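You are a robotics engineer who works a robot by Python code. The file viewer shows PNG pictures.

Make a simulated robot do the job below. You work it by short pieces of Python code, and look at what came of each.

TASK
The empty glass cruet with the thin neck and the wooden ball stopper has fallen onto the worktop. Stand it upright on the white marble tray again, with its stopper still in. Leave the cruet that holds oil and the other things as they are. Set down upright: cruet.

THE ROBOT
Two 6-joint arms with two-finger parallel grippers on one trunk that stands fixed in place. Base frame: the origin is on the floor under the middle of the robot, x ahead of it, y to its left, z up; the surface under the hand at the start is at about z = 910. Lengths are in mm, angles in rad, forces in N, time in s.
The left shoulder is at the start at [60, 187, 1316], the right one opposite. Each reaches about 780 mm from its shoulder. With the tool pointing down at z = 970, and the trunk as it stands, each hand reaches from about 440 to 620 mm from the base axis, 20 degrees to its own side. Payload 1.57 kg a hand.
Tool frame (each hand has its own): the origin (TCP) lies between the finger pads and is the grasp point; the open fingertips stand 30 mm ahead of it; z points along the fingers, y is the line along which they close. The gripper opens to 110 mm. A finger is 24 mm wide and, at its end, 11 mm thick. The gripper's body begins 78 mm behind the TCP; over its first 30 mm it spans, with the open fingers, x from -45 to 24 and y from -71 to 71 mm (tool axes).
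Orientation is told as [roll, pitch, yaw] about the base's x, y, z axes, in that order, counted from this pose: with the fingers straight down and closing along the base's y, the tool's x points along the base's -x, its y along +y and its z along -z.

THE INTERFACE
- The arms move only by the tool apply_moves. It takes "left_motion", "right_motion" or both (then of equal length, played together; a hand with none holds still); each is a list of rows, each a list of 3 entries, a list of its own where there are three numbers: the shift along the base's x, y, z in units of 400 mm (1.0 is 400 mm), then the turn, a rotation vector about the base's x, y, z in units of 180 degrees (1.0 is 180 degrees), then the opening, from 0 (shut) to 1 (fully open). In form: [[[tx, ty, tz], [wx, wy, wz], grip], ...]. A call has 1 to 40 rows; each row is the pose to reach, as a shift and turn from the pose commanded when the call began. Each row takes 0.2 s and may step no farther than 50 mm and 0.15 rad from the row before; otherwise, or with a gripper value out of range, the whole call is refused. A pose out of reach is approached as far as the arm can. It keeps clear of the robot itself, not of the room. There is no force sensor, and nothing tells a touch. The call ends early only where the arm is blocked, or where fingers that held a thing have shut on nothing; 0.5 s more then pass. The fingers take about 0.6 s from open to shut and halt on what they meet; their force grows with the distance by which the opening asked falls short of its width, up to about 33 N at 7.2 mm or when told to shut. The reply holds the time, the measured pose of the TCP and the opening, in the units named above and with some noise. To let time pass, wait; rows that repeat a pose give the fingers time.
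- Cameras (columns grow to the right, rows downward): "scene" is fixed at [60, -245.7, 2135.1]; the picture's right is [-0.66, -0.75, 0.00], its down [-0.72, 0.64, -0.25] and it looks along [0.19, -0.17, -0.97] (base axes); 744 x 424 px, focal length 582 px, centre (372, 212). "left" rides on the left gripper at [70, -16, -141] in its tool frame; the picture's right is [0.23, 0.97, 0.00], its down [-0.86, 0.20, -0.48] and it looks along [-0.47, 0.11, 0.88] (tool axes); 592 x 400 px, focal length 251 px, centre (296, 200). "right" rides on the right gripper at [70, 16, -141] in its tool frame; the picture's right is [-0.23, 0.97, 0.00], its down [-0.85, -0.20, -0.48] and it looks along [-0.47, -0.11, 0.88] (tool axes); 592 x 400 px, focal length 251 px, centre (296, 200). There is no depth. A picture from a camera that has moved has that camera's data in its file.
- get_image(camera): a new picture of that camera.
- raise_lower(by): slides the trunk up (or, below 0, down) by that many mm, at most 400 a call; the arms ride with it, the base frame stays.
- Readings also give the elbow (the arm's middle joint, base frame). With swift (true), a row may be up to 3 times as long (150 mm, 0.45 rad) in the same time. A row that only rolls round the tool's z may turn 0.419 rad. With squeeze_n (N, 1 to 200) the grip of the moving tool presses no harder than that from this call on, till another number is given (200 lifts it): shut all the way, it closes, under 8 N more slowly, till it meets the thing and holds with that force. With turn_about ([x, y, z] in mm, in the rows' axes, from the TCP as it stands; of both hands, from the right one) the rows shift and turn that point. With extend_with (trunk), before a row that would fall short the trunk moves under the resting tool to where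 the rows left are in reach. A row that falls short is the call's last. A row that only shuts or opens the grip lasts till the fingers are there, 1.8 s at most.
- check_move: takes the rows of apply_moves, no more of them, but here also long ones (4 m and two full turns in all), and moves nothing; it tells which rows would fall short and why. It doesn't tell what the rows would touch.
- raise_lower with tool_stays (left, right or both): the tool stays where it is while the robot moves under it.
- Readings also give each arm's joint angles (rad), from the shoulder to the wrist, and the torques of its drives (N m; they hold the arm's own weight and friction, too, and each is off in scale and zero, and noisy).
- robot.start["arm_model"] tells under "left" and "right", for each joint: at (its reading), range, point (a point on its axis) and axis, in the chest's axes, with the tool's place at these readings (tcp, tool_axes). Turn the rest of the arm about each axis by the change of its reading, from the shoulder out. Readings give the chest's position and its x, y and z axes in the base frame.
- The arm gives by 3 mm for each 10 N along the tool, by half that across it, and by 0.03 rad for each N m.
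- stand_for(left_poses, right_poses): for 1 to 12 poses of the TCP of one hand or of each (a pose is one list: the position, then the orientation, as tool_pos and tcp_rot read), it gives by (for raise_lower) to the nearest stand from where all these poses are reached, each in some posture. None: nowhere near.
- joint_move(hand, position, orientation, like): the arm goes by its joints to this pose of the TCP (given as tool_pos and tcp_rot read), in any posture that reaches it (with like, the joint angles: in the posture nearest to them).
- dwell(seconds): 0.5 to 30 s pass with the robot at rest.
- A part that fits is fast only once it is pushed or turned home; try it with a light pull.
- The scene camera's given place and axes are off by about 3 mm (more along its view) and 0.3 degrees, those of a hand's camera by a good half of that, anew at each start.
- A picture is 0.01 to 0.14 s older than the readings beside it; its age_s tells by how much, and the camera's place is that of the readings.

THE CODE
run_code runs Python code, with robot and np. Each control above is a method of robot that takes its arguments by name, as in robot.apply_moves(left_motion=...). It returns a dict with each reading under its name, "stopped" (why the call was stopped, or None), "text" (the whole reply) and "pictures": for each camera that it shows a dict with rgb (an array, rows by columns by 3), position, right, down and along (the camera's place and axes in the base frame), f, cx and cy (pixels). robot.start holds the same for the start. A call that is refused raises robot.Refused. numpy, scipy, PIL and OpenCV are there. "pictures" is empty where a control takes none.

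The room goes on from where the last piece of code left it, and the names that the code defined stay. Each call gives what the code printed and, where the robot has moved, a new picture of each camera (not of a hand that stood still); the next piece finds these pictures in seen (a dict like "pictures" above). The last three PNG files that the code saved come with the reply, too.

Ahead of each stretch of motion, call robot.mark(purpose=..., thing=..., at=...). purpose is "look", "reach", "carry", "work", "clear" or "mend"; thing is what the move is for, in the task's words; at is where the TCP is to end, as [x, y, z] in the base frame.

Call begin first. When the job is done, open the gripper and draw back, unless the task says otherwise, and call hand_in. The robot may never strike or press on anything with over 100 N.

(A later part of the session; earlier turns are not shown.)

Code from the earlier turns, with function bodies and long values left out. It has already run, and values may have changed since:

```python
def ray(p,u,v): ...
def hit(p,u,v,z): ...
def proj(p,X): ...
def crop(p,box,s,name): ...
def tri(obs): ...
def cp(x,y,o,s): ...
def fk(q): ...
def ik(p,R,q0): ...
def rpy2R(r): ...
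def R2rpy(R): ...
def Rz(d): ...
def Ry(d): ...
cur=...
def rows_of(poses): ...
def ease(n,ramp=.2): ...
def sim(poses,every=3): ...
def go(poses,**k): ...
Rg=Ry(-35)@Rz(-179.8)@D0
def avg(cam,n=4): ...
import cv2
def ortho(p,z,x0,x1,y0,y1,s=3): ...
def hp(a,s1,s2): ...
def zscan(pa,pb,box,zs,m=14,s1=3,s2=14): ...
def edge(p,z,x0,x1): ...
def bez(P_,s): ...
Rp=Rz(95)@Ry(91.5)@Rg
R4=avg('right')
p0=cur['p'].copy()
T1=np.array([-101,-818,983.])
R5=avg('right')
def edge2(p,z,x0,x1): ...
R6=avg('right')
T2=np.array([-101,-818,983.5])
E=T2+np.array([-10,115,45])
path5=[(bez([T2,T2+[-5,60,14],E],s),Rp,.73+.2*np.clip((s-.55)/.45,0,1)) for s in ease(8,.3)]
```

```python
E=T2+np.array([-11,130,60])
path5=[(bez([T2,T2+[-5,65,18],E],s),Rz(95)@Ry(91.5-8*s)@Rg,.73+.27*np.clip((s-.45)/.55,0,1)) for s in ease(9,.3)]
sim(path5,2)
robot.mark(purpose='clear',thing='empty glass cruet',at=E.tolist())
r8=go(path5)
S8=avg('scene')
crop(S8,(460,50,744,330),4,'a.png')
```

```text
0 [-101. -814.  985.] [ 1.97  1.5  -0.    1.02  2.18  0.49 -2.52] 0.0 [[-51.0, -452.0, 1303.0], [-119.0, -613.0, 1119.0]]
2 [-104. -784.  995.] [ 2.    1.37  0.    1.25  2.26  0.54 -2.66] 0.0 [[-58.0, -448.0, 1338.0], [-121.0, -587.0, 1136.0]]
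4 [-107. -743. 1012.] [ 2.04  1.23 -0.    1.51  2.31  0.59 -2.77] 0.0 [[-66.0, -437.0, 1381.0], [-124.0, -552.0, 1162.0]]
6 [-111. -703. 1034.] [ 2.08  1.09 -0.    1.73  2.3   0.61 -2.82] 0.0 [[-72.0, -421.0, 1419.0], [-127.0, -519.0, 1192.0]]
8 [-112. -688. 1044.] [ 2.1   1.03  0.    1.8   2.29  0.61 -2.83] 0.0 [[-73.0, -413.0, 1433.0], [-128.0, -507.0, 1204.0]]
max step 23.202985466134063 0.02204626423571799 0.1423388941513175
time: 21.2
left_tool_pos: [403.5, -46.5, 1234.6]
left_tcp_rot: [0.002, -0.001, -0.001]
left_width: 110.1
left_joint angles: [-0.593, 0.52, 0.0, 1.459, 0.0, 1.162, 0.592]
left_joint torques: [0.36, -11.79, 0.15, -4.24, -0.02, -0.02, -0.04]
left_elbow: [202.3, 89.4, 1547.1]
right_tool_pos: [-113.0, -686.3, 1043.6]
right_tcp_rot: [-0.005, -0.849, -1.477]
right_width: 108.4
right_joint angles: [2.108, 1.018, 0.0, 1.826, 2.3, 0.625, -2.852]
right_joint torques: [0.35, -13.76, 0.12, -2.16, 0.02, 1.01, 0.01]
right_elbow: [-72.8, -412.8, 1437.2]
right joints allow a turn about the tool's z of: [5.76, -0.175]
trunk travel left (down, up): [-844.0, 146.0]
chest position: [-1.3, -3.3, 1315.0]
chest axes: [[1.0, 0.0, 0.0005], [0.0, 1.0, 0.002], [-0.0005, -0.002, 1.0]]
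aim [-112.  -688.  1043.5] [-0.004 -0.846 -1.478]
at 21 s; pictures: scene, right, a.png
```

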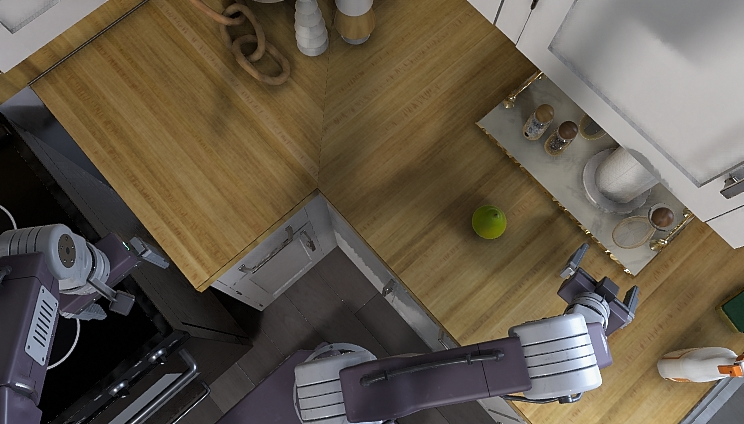

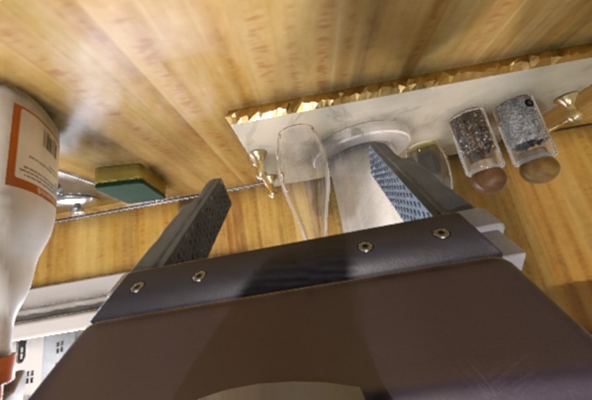

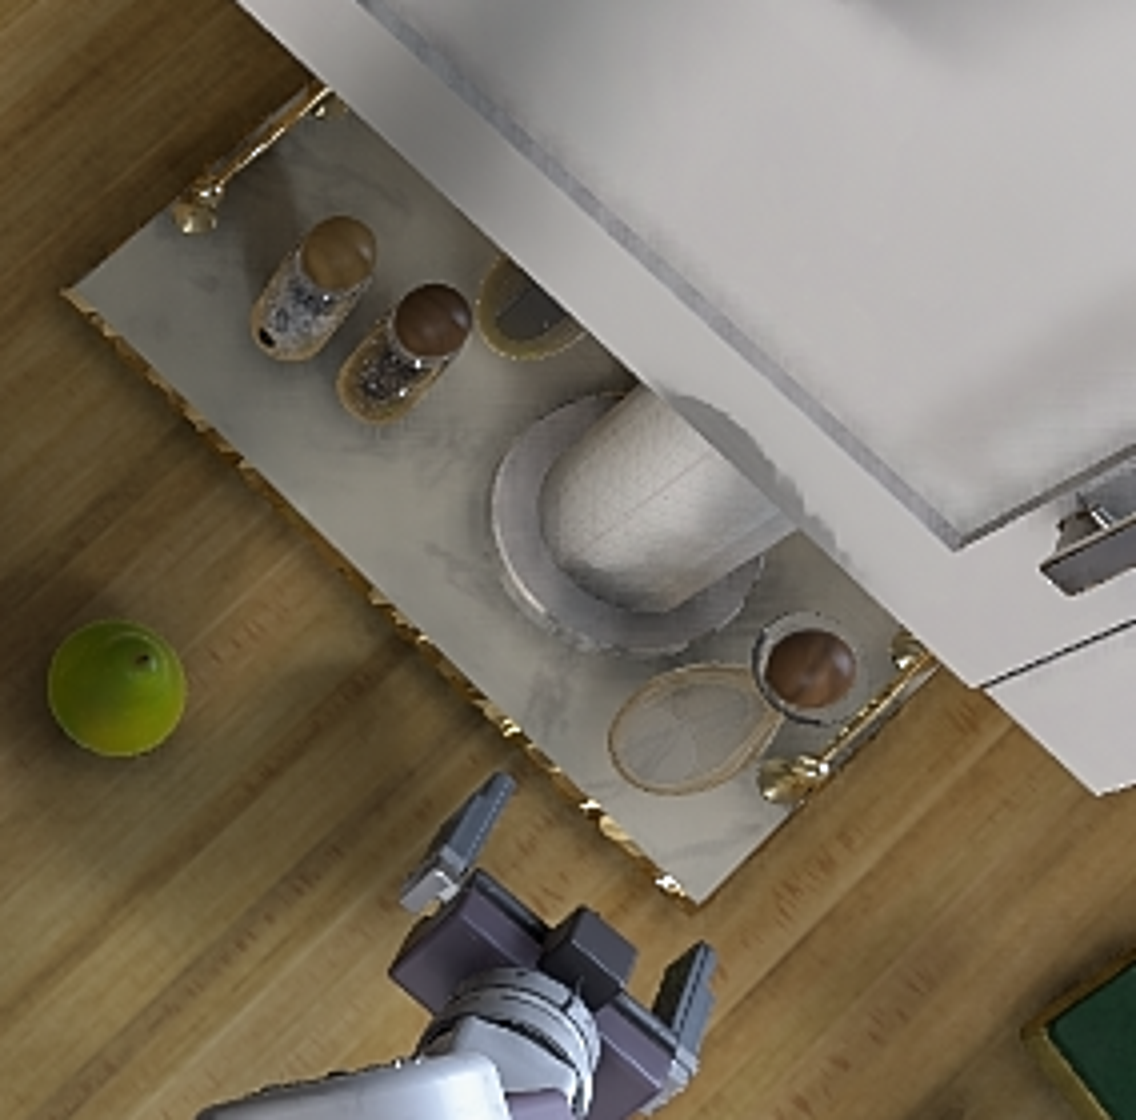

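Request:
hand_in()

```text
Handed in.
```

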